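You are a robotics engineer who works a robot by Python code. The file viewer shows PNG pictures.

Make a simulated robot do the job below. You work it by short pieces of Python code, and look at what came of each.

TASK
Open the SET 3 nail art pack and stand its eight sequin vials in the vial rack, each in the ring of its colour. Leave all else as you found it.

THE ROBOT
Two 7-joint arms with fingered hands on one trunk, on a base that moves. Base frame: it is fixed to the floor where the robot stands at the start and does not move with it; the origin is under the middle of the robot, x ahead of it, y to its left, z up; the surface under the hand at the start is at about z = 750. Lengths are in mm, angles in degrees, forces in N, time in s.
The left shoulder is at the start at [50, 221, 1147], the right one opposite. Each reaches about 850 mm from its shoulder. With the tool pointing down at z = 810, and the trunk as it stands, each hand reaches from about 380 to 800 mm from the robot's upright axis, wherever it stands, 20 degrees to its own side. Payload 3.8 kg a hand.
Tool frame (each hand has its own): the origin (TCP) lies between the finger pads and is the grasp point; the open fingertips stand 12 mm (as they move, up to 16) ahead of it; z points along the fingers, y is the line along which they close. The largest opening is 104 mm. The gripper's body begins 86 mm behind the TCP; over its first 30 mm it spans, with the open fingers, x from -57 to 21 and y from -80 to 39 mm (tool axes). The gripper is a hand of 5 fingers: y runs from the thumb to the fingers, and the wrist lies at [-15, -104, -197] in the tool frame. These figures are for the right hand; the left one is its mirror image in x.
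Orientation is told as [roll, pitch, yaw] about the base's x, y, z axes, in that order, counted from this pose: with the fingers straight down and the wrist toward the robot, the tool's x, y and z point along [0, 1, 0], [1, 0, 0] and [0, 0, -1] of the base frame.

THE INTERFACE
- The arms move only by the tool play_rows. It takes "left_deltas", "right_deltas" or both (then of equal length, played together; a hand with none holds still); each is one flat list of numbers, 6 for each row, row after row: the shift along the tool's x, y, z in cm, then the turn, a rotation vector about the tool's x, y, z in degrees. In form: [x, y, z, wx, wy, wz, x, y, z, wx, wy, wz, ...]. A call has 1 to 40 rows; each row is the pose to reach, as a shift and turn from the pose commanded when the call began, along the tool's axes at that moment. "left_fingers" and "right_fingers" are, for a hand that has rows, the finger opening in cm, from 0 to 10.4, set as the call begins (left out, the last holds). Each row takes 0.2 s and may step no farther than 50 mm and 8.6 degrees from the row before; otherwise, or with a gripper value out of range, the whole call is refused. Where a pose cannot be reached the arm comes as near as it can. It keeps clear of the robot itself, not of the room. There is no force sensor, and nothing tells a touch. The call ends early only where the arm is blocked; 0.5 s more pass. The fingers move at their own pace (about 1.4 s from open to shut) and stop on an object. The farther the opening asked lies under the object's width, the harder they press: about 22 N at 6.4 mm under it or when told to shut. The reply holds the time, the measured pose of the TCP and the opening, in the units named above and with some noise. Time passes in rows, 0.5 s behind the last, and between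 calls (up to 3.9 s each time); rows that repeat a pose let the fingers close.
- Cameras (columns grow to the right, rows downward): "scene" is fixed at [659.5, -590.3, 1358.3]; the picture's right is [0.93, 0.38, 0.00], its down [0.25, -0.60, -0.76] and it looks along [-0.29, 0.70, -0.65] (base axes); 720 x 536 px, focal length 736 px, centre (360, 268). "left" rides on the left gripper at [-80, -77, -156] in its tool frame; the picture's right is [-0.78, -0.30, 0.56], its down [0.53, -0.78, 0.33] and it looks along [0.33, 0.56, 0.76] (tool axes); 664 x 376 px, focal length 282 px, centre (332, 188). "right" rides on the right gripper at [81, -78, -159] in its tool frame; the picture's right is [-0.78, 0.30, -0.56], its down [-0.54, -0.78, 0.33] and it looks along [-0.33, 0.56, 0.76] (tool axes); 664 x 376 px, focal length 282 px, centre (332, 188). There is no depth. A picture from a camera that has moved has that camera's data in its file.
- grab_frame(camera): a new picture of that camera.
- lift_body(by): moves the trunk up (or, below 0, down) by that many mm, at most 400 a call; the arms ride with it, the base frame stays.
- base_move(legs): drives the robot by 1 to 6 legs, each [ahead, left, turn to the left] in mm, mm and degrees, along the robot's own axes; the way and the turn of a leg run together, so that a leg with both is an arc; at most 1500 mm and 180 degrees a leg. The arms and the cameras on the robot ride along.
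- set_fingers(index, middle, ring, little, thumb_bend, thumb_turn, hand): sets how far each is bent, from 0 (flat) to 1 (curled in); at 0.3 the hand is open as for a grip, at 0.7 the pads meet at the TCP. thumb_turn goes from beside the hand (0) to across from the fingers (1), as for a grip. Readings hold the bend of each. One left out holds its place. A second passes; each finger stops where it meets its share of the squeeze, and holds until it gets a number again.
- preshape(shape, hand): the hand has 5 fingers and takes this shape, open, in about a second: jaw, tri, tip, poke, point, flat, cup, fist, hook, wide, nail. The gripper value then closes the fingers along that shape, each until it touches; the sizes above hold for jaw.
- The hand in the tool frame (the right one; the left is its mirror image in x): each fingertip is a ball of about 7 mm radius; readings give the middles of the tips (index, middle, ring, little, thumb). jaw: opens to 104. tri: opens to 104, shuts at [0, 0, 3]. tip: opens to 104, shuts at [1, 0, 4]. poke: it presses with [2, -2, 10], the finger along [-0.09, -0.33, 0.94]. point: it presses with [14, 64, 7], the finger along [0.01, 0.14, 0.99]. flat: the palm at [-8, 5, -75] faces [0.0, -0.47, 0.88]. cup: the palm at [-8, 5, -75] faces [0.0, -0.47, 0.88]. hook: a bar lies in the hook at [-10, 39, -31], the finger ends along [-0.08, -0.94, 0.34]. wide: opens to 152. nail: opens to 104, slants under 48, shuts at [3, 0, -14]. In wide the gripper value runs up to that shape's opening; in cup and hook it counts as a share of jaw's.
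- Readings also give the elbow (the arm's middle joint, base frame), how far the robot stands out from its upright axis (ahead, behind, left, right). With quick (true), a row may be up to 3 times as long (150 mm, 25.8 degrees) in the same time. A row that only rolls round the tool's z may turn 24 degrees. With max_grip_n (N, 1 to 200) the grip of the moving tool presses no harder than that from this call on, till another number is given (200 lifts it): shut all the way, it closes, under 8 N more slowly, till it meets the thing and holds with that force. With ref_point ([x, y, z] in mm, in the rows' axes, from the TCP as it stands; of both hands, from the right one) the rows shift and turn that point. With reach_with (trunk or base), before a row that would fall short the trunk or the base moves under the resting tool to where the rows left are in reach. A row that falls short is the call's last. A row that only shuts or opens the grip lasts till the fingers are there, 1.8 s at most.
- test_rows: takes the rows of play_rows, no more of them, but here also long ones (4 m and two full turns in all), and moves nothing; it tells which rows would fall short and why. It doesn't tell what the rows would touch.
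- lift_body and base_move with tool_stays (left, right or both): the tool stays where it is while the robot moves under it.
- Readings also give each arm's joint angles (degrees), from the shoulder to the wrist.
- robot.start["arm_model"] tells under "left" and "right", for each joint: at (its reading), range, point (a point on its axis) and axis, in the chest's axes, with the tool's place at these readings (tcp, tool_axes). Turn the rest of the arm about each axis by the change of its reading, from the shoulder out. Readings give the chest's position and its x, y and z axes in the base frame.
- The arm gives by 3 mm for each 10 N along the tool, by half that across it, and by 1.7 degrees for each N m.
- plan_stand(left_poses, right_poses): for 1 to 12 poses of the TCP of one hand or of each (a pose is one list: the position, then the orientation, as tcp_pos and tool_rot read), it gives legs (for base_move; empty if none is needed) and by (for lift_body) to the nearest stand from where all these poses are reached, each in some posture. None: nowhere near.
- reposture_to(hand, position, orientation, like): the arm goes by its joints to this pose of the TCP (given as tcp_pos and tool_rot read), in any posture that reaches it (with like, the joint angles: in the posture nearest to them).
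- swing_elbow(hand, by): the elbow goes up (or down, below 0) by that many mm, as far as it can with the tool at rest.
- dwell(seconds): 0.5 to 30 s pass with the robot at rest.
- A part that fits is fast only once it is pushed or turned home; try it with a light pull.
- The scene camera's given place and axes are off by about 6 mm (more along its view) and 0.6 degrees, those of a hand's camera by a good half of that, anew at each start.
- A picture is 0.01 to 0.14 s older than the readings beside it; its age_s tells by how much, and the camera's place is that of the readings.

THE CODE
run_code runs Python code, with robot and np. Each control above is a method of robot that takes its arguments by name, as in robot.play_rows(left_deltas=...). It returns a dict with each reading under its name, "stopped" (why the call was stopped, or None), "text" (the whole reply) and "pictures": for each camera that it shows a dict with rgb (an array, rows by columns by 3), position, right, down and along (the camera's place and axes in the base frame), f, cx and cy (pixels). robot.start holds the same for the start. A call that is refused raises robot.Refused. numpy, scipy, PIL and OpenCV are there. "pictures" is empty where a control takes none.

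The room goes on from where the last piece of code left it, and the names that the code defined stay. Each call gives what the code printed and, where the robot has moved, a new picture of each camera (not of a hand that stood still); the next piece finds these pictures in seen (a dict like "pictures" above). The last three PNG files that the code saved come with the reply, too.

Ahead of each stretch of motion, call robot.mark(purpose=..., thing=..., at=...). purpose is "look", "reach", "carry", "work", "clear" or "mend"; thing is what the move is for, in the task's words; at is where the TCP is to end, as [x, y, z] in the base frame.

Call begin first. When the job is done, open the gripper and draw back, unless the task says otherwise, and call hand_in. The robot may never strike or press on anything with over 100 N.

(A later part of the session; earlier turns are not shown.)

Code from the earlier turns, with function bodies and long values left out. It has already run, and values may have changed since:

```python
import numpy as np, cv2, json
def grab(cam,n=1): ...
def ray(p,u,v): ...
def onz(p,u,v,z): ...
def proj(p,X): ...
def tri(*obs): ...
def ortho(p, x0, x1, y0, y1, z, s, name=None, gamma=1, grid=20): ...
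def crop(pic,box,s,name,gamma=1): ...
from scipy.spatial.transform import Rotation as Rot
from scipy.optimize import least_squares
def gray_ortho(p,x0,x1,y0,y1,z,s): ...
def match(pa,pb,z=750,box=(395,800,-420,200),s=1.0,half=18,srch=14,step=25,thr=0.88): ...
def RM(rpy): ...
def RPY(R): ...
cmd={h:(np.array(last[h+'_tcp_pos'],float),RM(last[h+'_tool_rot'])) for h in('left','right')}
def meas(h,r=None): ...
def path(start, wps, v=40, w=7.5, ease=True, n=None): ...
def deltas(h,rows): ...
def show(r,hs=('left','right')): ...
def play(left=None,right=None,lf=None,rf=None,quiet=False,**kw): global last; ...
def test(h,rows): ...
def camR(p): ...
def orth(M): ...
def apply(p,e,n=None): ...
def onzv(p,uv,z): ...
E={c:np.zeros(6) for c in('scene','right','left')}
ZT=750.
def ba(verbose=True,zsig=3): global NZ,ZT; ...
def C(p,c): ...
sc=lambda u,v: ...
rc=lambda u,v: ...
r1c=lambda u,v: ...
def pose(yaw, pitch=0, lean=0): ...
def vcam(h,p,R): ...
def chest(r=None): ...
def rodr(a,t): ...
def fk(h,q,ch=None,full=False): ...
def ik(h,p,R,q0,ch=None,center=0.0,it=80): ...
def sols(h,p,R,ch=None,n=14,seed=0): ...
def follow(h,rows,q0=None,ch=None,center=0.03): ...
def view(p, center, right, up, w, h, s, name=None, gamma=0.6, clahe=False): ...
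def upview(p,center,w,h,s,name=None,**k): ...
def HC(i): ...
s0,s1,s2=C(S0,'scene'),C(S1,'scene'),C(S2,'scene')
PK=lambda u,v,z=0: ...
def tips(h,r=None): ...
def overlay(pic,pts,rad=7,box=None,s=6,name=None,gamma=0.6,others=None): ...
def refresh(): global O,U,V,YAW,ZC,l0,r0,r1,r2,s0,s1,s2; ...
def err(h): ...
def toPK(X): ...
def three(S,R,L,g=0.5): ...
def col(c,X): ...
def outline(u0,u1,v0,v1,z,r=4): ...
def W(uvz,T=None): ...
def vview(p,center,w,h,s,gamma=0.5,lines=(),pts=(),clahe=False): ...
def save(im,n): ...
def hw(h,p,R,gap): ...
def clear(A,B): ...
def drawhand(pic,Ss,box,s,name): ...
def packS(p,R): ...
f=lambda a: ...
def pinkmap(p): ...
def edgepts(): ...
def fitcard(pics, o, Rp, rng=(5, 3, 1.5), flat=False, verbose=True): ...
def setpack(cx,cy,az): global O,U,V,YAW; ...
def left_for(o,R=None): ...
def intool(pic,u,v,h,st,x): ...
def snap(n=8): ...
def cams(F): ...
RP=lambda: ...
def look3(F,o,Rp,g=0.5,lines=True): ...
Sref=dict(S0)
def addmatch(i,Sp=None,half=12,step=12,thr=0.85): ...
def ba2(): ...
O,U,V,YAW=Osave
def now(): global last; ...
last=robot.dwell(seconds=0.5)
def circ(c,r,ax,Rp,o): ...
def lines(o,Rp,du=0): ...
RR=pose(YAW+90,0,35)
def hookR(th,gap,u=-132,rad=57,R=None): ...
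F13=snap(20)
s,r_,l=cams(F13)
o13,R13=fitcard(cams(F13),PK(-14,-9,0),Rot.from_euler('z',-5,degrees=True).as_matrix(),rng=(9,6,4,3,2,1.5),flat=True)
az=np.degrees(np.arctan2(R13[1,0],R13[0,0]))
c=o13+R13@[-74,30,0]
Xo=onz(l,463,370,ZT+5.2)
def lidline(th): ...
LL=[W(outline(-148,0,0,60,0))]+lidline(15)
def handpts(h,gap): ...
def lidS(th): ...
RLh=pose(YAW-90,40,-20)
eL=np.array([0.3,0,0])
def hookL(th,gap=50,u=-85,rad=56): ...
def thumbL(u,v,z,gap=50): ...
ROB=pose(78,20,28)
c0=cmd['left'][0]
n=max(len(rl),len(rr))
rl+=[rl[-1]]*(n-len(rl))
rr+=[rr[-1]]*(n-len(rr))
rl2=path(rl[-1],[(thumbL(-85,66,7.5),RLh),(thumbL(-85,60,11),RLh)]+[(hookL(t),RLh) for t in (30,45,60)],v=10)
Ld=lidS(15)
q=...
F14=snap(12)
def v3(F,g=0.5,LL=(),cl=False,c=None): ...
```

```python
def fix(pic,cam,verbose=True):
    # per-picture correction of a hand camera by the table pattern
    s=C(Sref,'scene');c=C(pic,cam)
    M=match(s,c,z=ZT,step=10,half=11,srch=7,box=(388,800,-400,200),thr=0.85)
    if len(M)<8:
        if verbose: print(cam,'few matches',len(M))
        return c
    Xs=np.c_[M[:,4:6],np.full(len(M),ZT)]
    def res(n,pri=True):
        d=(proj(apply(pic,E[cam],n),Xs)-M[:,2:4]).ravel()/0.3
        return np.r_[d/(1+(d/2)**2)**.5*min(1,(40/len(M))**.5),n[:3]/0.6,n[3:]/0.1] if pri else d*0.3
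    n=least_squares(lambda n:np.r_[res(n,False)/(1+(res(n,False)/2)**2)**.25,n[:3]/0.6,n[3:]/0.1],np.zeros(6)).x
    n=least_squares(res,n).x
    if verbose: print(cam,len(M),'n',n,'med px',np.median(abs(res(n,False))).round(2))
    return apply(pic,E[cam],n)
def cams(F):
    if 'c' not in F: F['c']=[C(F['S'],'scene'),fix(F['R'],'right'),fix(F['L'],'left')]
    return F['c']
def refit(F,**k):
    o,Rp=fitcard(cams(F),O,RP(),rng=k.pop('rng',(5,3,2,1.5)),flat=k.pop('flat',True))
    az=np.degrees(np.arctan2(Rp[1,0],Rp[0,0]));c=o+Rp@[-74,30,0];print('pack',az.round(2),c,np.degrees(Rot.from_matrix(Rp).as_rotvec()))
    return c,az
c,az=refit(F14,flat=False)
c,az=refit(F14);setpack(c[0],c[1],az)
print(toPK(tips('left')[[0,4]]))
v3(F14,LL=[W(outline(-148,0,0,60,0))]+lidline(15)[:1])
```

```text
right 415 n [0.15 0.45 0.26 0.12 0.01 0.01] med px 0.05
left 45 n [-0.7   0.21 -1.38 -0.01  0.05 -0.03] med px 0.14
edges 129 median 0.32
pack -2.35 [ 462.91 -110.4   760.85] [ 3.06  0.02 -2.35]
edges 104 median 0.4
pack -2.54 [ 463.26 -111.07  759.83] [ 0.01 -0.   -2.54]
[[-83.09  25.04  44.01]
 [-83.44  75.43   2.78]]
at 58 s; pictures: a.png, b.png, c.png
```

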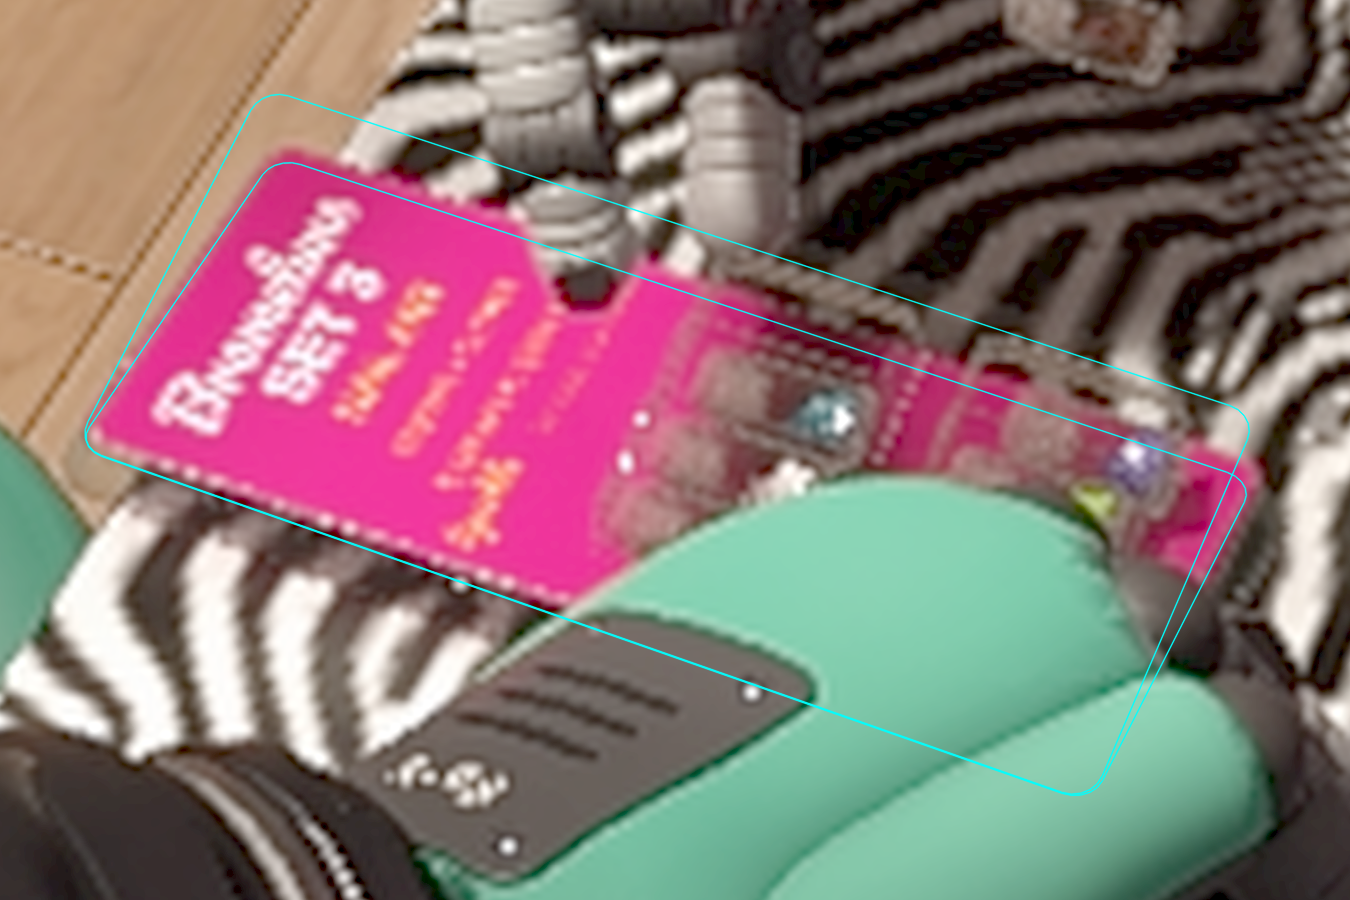

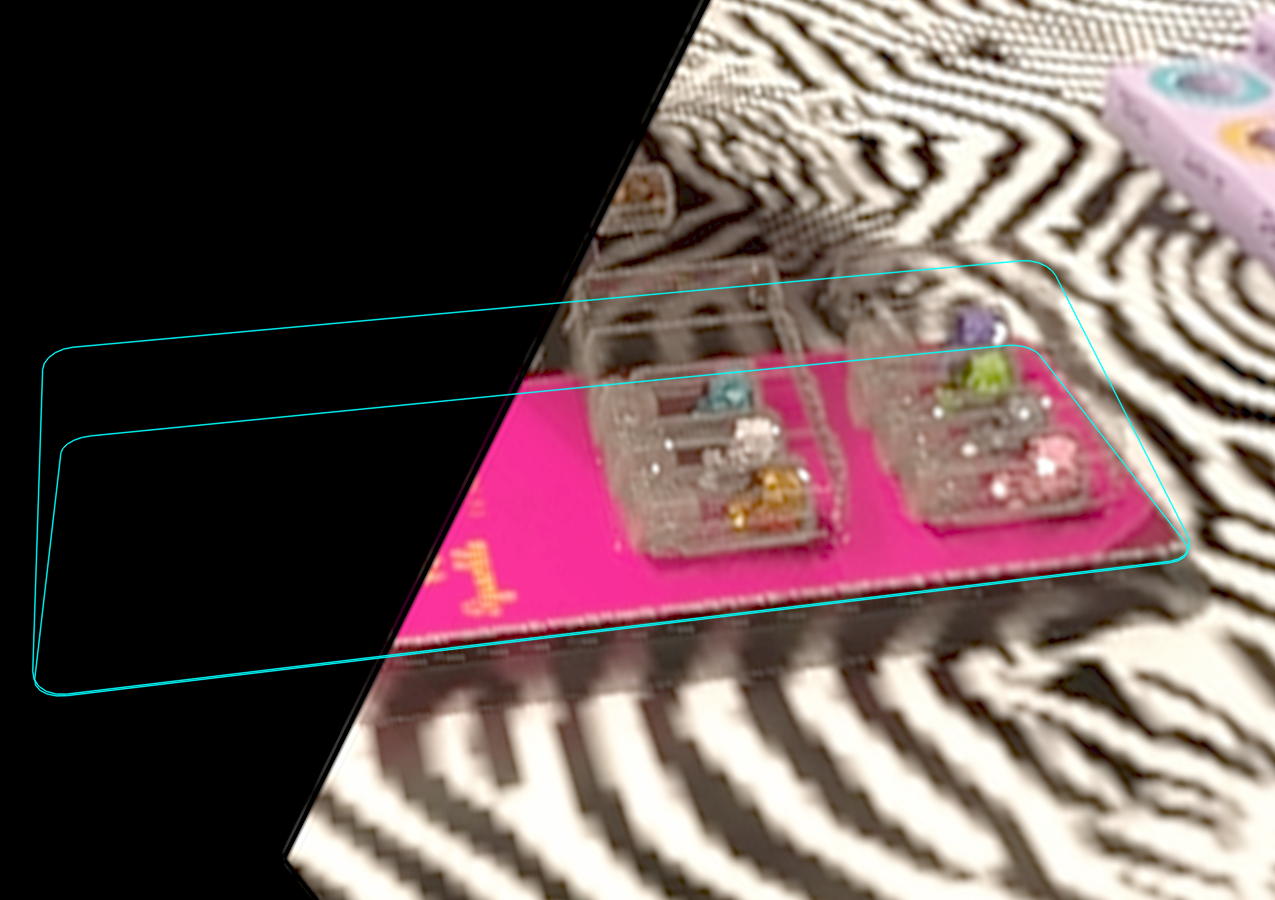

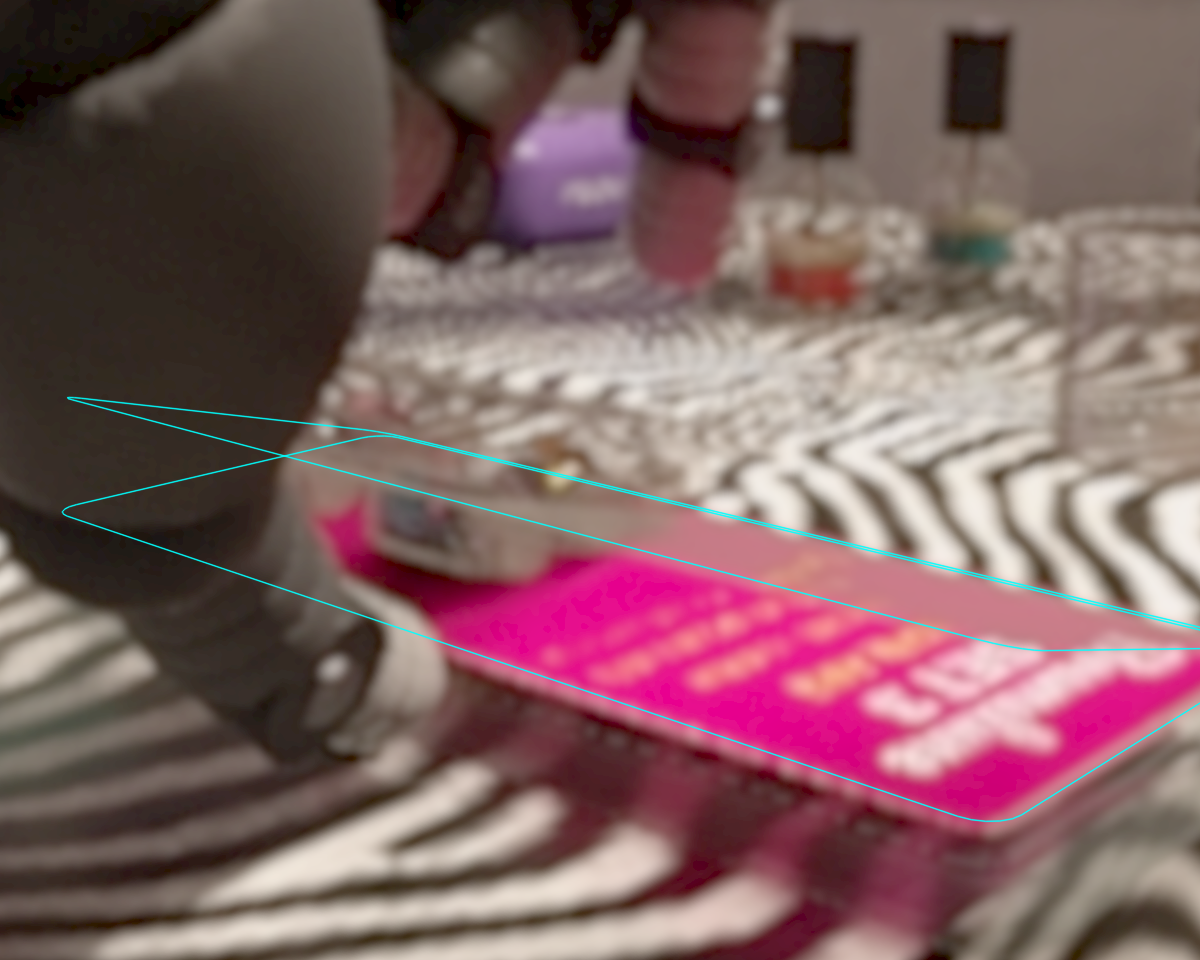

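```python
setpack(463.3,-108.5,-2.5);eL=np.array([0.5,-0.8,-1.2])
rl=path(cmd['left'],[(thumbL(-85,67,6.5),RLh),(thumbL(-85,61,11),RLh)],v=6,ease=False)
rl+=path(rl[-1],[(hookL(t),RLh) for t in (30,45,60)],v=8)
robot.mark(purpose='work',thing='lid of the SET 3 nail art pack',at=[float(x) for x in rl[-1][0]])
r=play(left=rl)
print(toPK(tips('left')[[0,4]]))
F15=snap(12)
v3(F15,LL=[W(outline(-148,0,0,60,0))]+lidline(60),c=PK(-70,25,20))
```

```text
t 60.3 stopped None
left [ 450.8 -126.5  828.3] [ 20.2 -40.  -92.8] gap 49.2 err [ 0.68 -1.34  0.61] J [29.9, 22.0, -47.7, 97.8, 90.4, -33.7, -76.5]
[[-84.24 -15.25  85.96]
 [-84.64  35.22  44.82]]
right 406 n [0.18 0.48 0.21 0.12 0.01 0.02] med px 0.06
left 101 n [ 0.92  0.33 -0.66 -0.02  0.02  0.02] med px 0.1
at 60 s; pictures: scene, left, a.png, b.png, c.png
```

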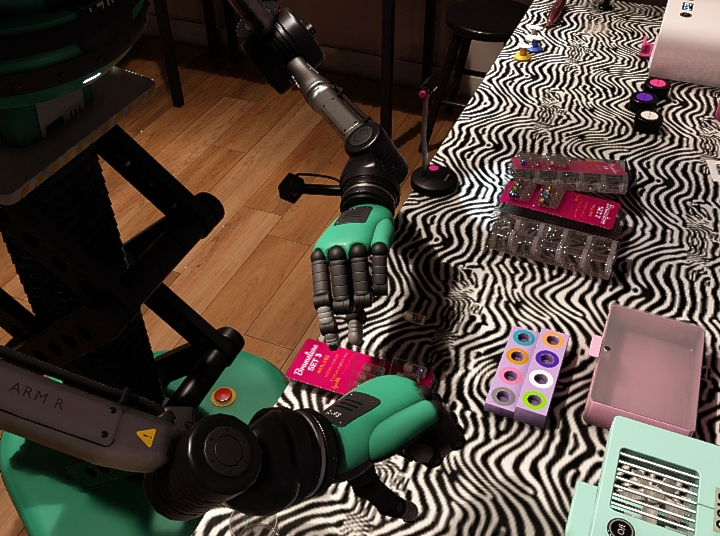

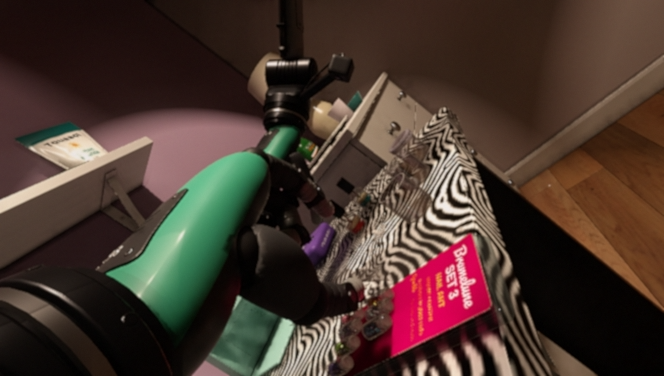

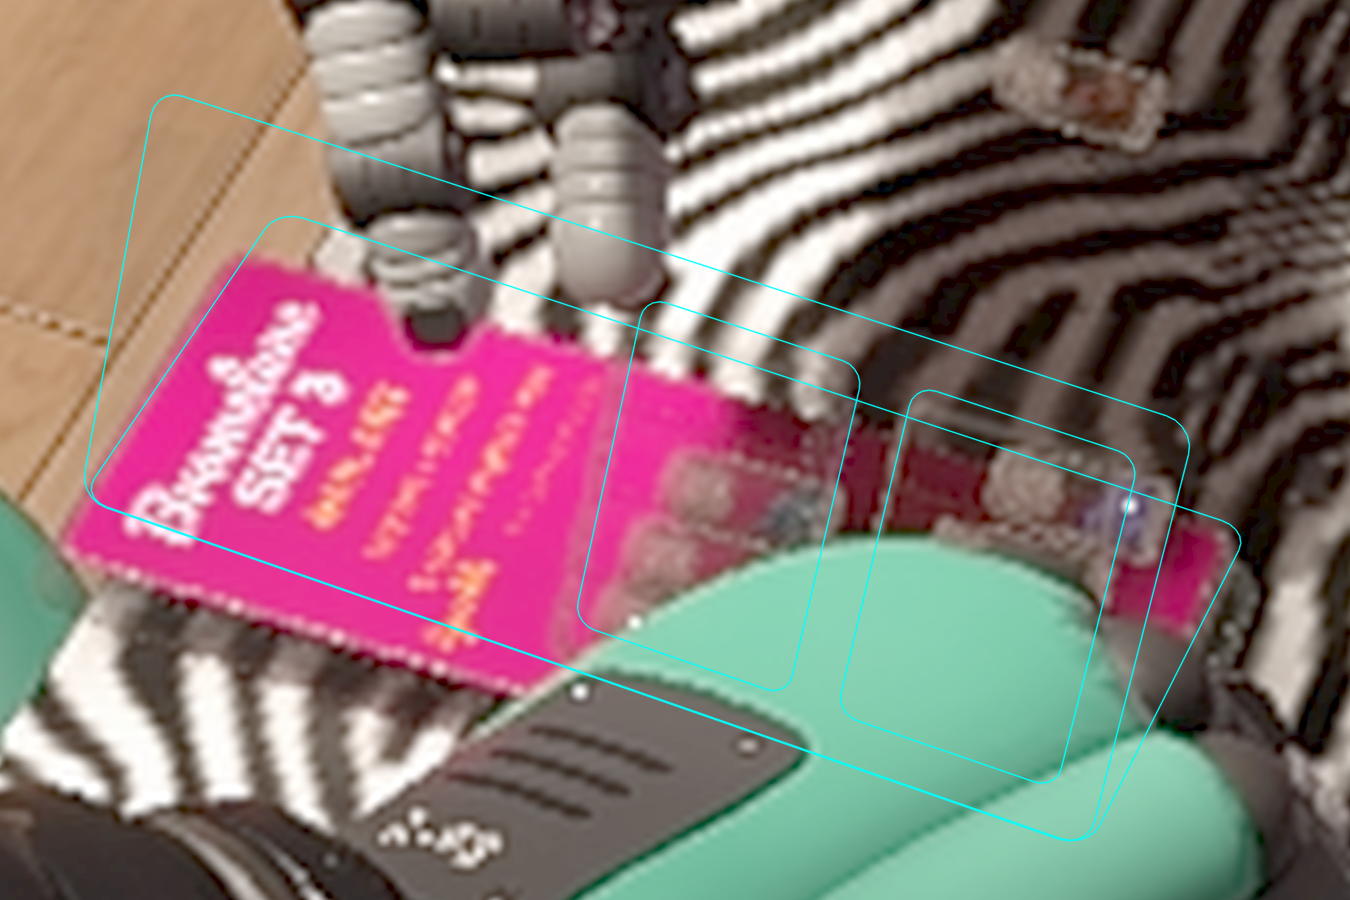

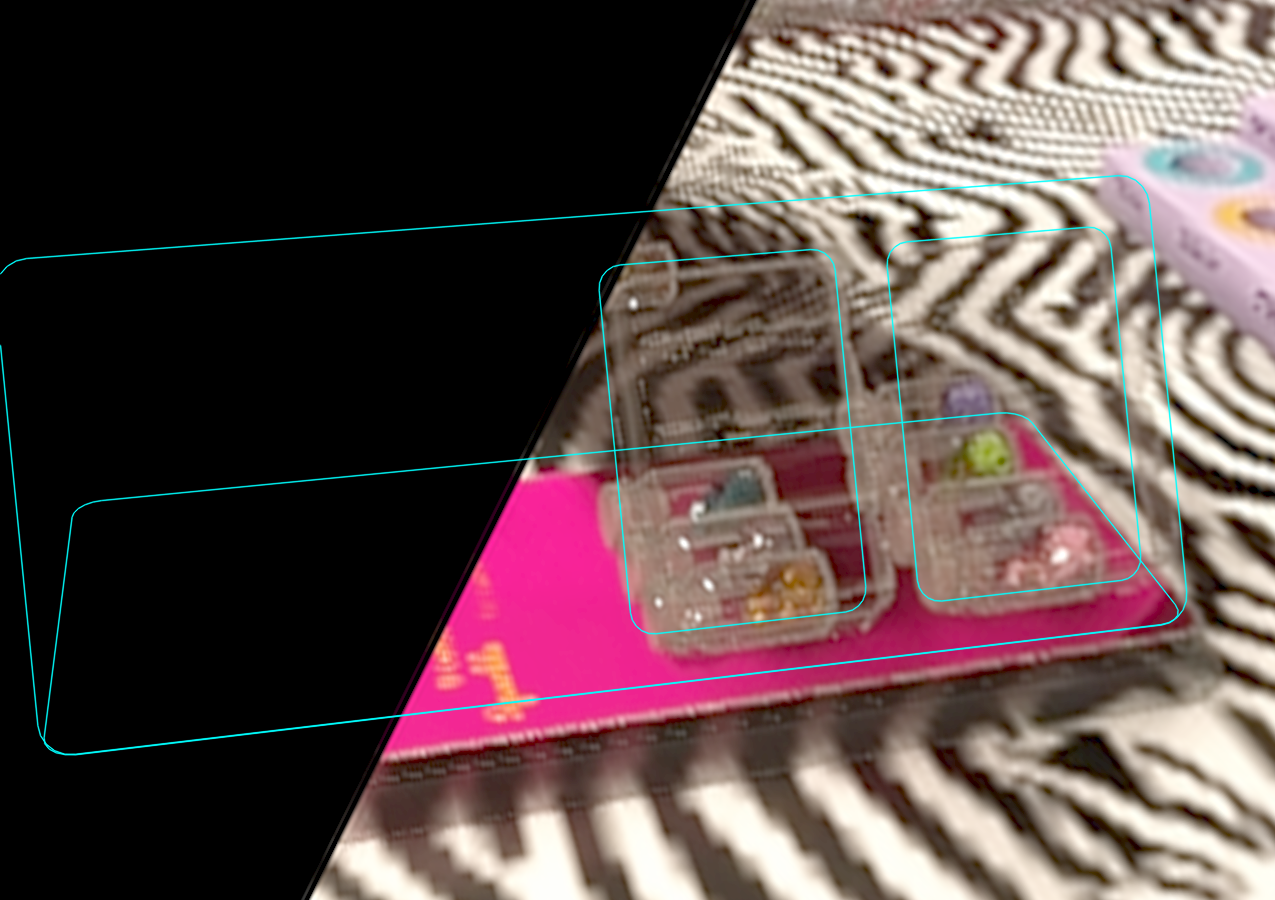

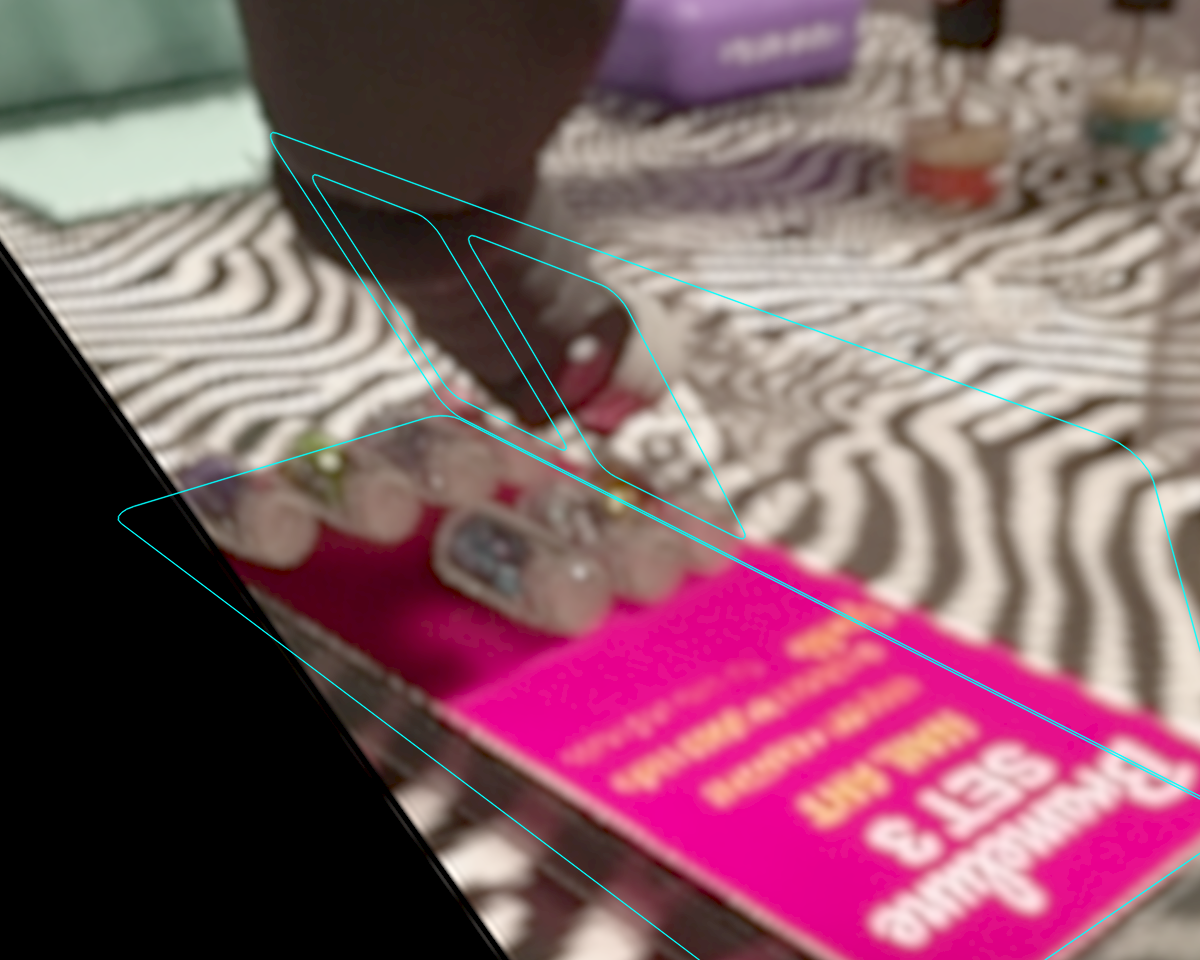

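```python
def refit(F,use=(0,1),rng=(8,5,3,2,1.5),flat=True):
    o,Rp=fitcard([cams(F)[i] for i in use],O,RP(),rng=rng,flat=flat)
    az=np.degrees(np.arctan2(Rp[1,0],Rp[0,0]));c=o+Rp@[-74,30,0];print('pack',az.round(2),c,np.degrees(Rot.from_matrix(Rp).as_rotvec()))
    return c,az
c,az=refit(F15);setpack(c[0],c[1],az);th=toPK(tips('left')[4]);print(th,np.hypot(th[1],th[2]),np.degrees(np.arctan2(th[2],th[1])+np.arcsin(8.5/np.hypot(th[1],th[2]))))
eL=np.array([0.6,-1.2,0.3])
rl=path(cmd['left'],[(hookL(t,u=-78),RLh) for t in (68,85)],v=8)
robot.mark(purpose='work',thing='lid of the SET 3 nail art pack',at=[float(x) for x in rl[-1][0]])
r=play(left=rl)
F16=snap(12);c,az=refit(F16)
v3(F16,LL=[W(outline(-148,0,0,60,0))]+lidline(85),c=PK(-70,25,20))
```

```text
edges 92 median 0.77
pack 1.62 [ 462.88 -116.26  759.83] [ 0.01 -0.    1.62]
[-83.6   43.71  44.82] 62.6100190287013 53.519521802390244
t 61.8 stopped None
left [ 456.3 -156.   838. ] [ 20.3 -40.  -92.8] gap 49.2 err [-0.49 -0.95  0.81] J [33.7, 18.4, -50.8, 95.2, 86.7, -32.0, -71.8]
right 386 n [0.14 0.38 0.36 0.12 0.01 0.02] med px 0.06
left 128 n [-0.05  1.28 -0.89  0.03 -0.02 -0.06] med px 0.09
edges 80 median 0.68
pack 1.85 [ 462.12 -116.16  759.83] [0.01 0.   1.85]
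at 62 s; pictures: scene, left, a.png, b.png, c.png
```

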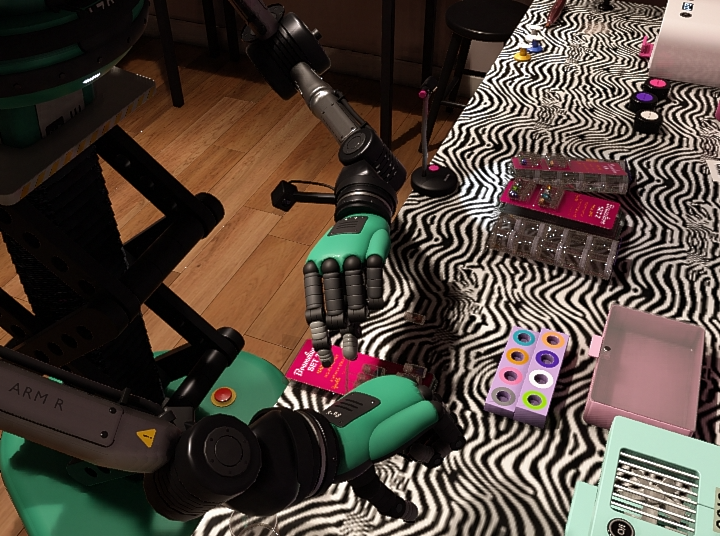

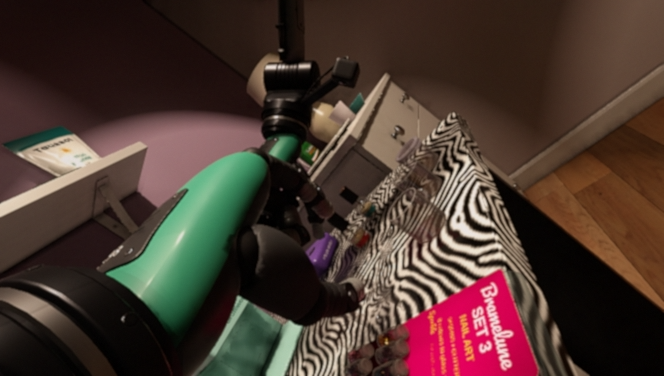

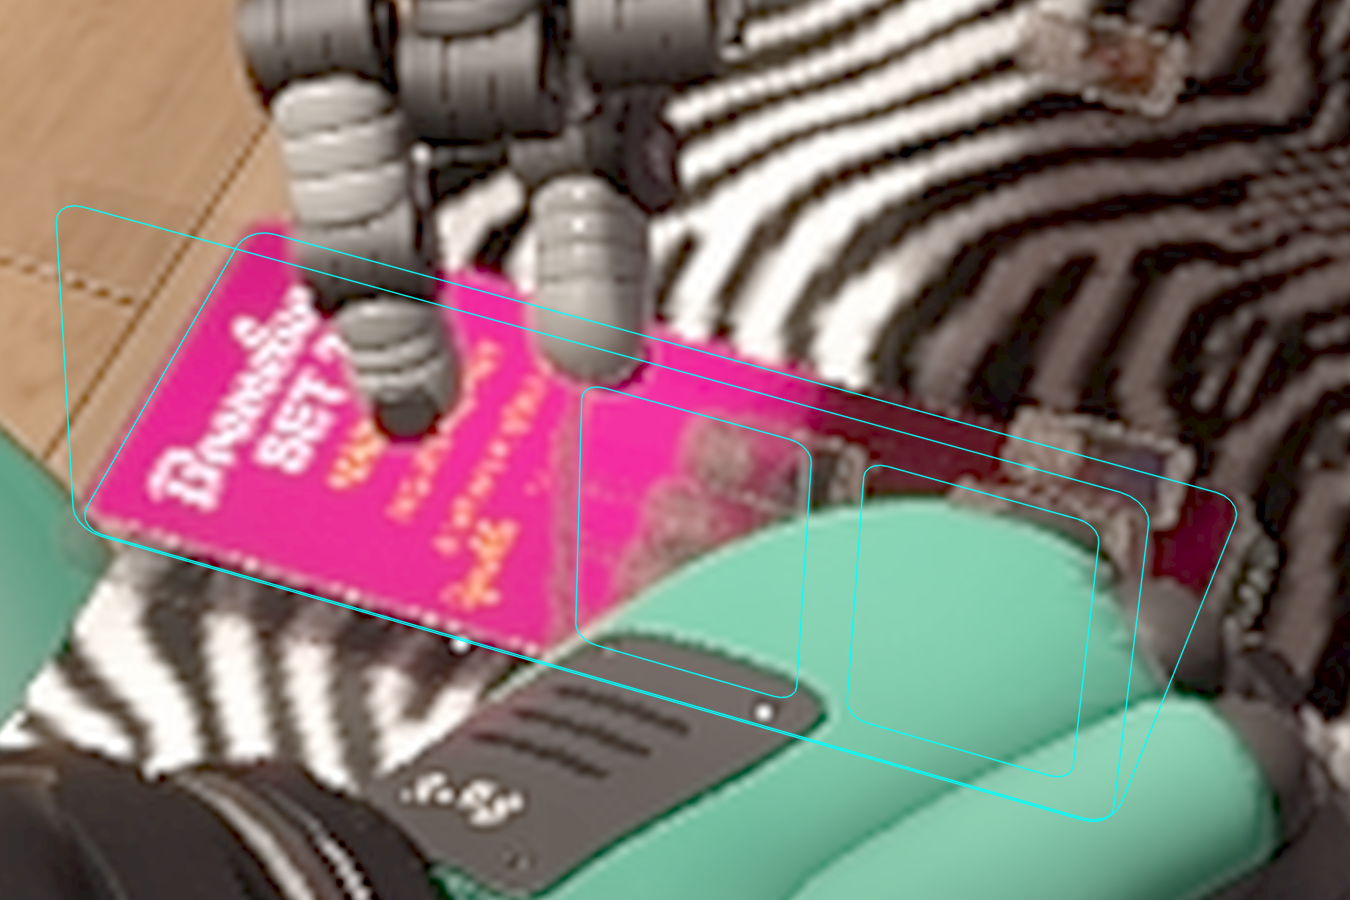

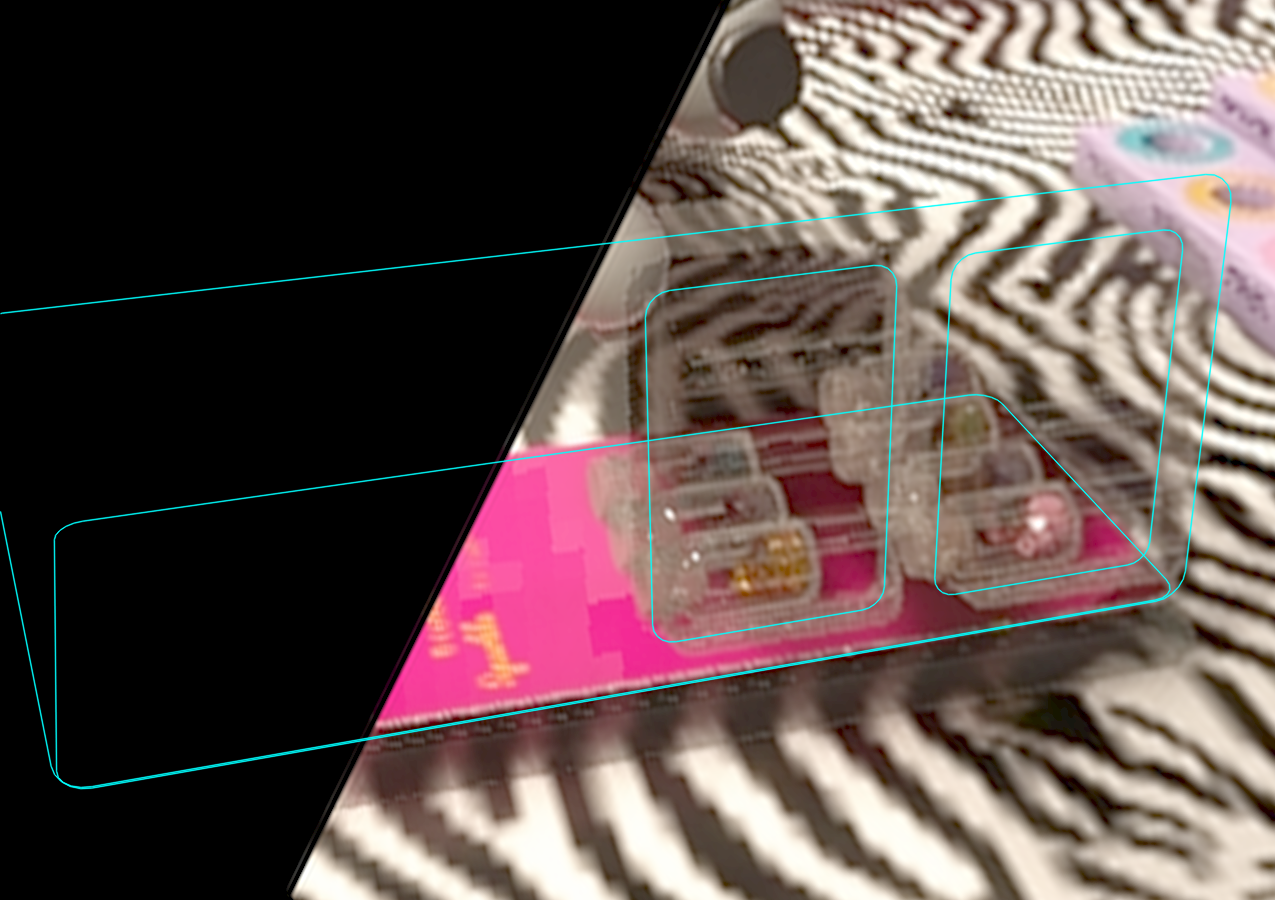

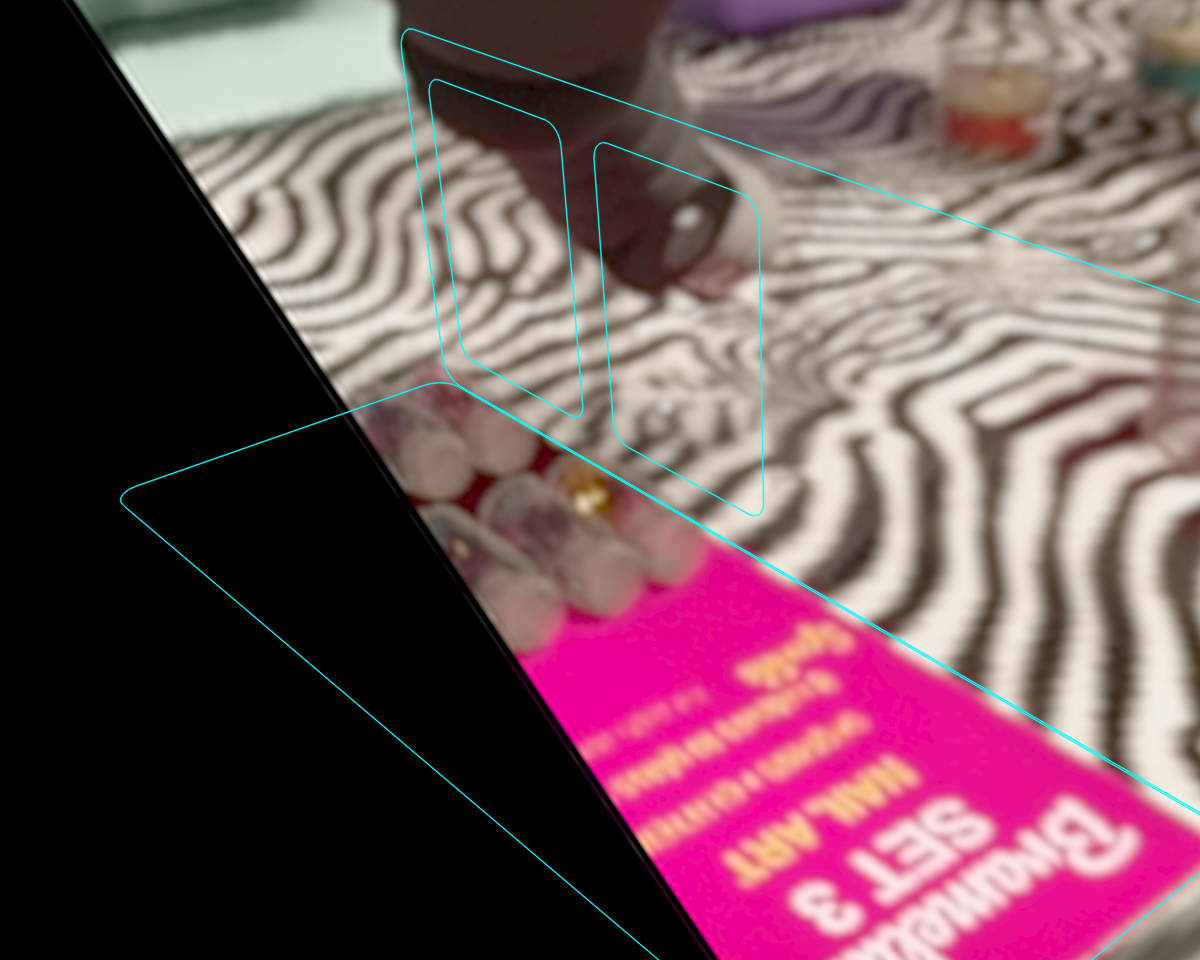

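```python
setpack(462.4,-114.3,1.8);eL=np.array([0,-1.0,0.6])
rl=path(cmd['left'],[(hookL(t,u=-82),RLh) for t in (95,108,120)],v=8)
print([round(clear(hw('left',p,R,50),hw('right',*meas('right'),60))) for p,R in rl],clear(hw('left',hookL(172,u=-82),RLh,50),hw('right',*meas('right'),60)))
robot.mark(purpose='work',thing='lid of the SET 3 nail art pack',at=[float(x) for x in rl[-1][0]])
r=play(left=rl)
F17=snap(12);c,az=refit(F17)
v3(F17,LL=[W(outline(-148,0,0,60,0))]+lidline(120),c=PK(-70,5,20))
```

```text
[89, 87, 82, 77, 72, 70] 58.844898428133405
t 63.4 stopped None
left [ 456.8 -187.9  835.3] [ 20.3 -40.1 -92.8] gap 49.2 err [ 2.77 -0.44  0.41] J [35.1, 13.8, -53.1, 91.7, 82.9, -30.2, -69.7]
right 338 n [0.23 0.46 0.3  0.11 0.02 0.02] med px 0.06
left 105 n [ 0.34  1.21 -0.77  0.01  0.    0.01] med px 0.14
edges 45 median 0.22
pack 0.79 [ 462.6  -114.58  759.82] [0.   0.   0.79]
at 63 s; pictures: scene, left, a.png, b.png, c.png
```

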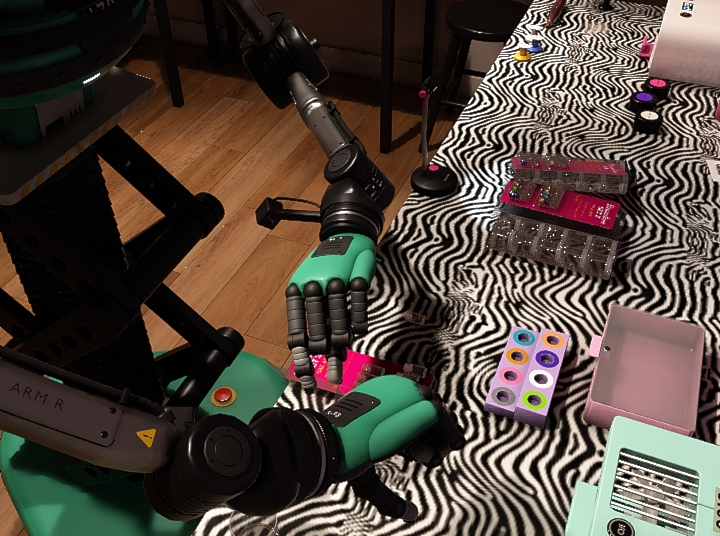

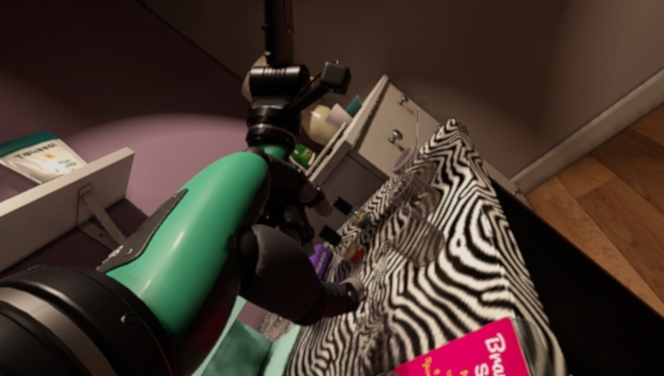

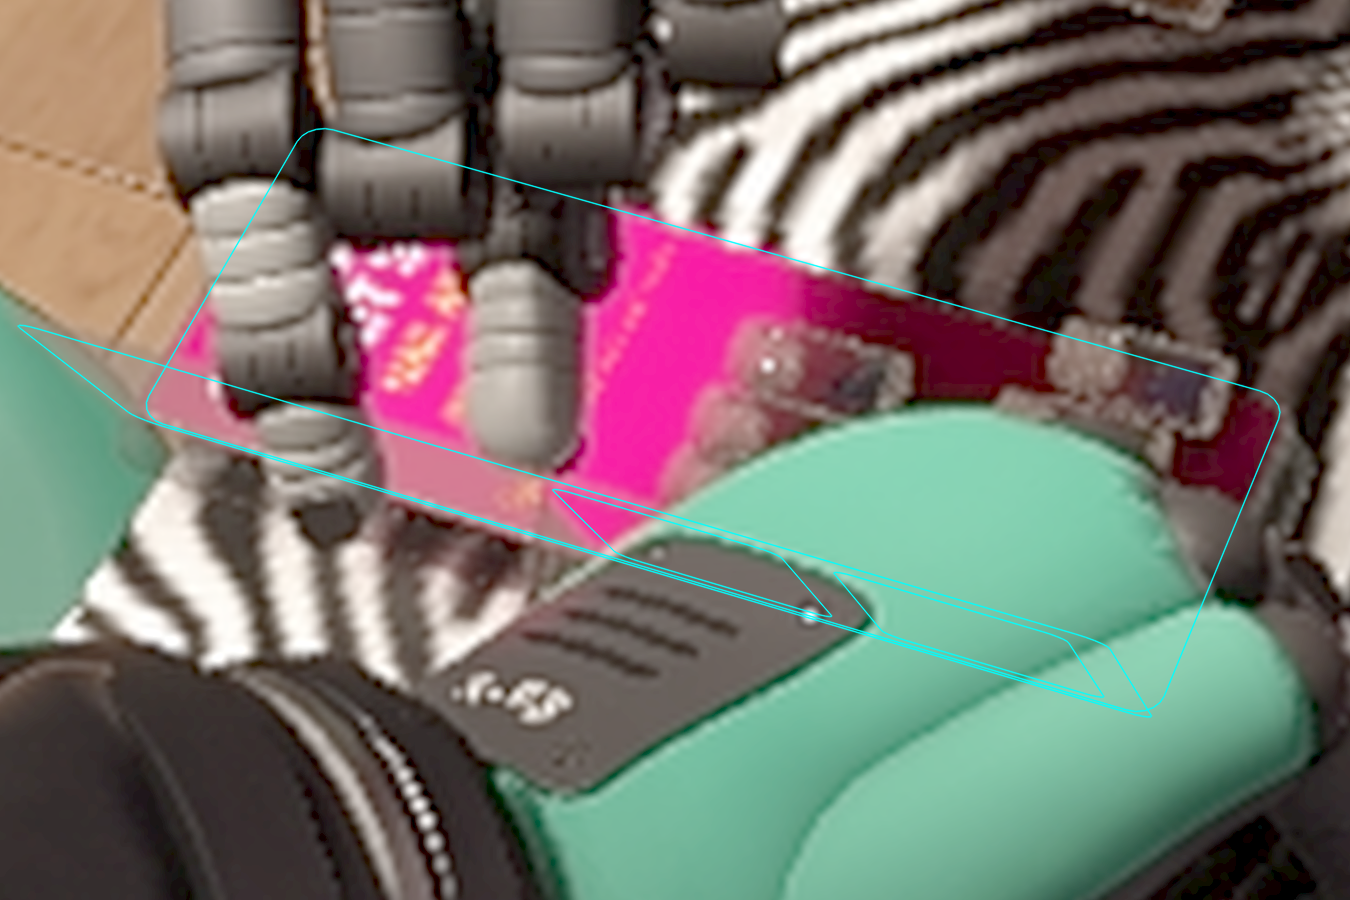

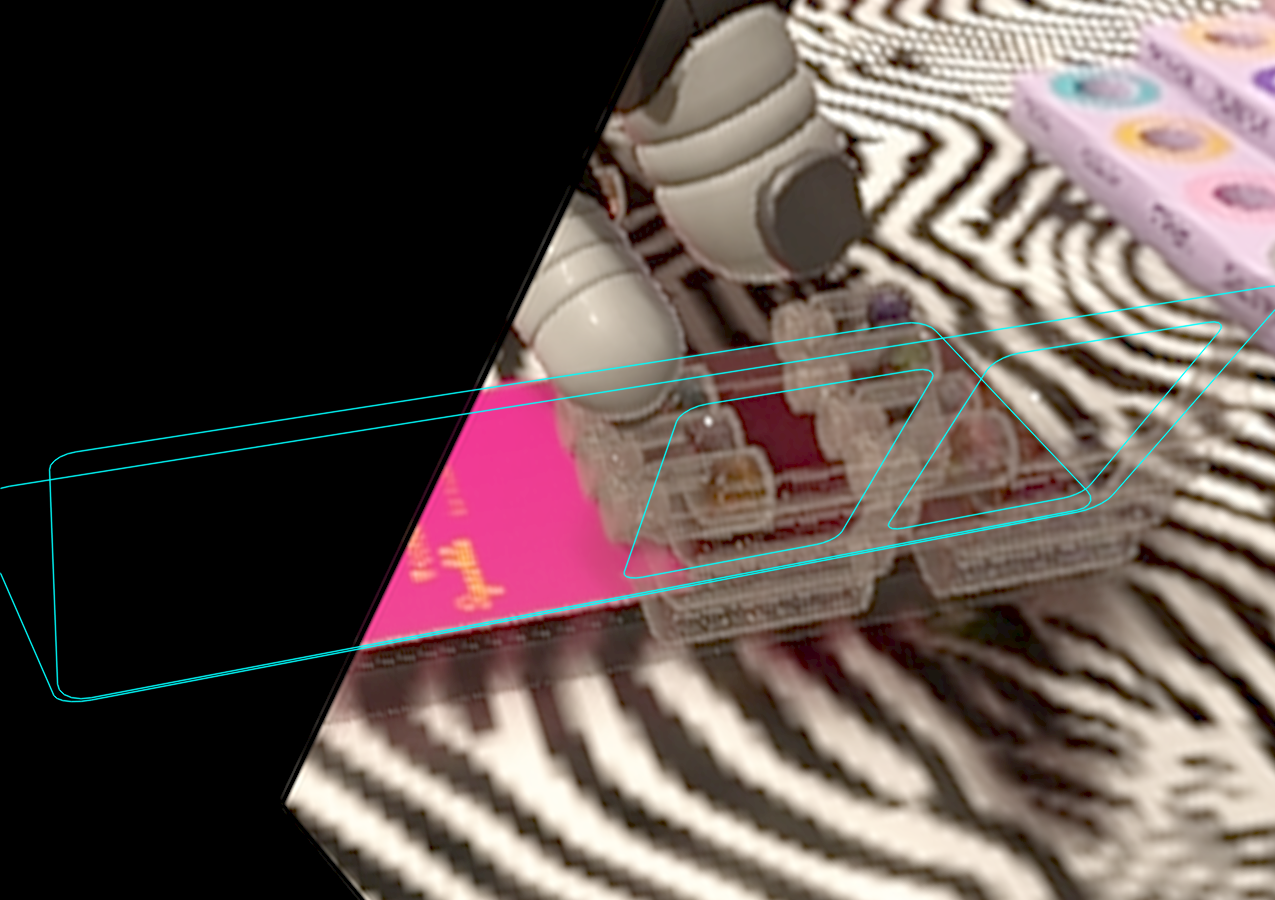

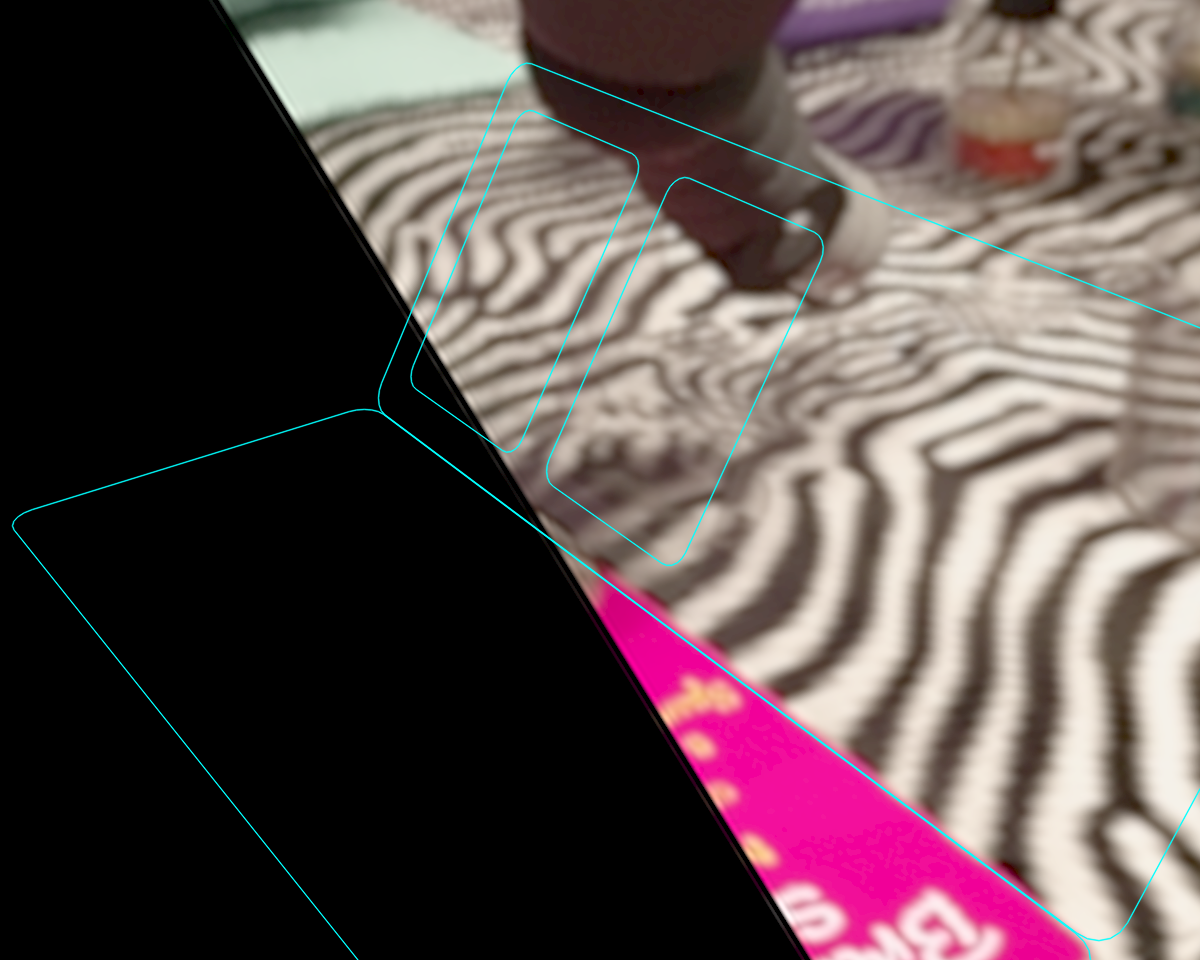

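```python
eL=np.array([1.5,-0.6,0.5])
def shift(A,B,box):
    a=pinkmap(A);b=pinkmap(B);x0,y0,x1,y1=box
    Cc=cv2.matchTemplate(b[y0-5:y1+5,x0-5:x1+5],a[y0:y1,x0:x1],cv2.TM_CCOEFF_NORMED);i,j=np.unravel_index(Cc.argmax(),Cc.shape)
    return int(i-5),int(j-5),round(float(Cc.max()),2)
robot.mark(purpose='work',thing='lid of the SET 3 nail art pack',at=[float(x) for x in hookL(165,u=-82)])
r=play(left=path(cmd['left'],[(hookL(t,u=-82),RLh) for t in (130,140)],v=8))
F18=snap(12);c,az=refit(F18)
print(proj(s0,PK(0,60)),shift(F17['S'],F18['S'],(385,355,440,378)))
v3(F18,LL=[W(outline(-148,0,0,60,0))]+lidline(140),c=PK(-70,5,20))
```

```text
t 64.4 stopped None
left [ 453.9 -204.4  825.2] [ 20.2 -40.  -92.7] gap 49.2 err [0.83 0.36 0.32] J [35.1, 10.8, -54.0, 88.2, 82.9, -29.2, -71.7]
right 313 n [0.12 0.39 0.27 0.12 0.   0.01] med px 0.06
left 75 n [-0.28  0.19 -1.    0.13 -0.01 -0.05] med px 0.14
edges 68 median 0.42
pack 1.9 [ 463.35 -115.66  759.82] [0.  0.  1.9]
[433.97 372.93] (0, 0, 0.97)
at 64 s; pictures: scene, left, a.png, b.png, c.png
```

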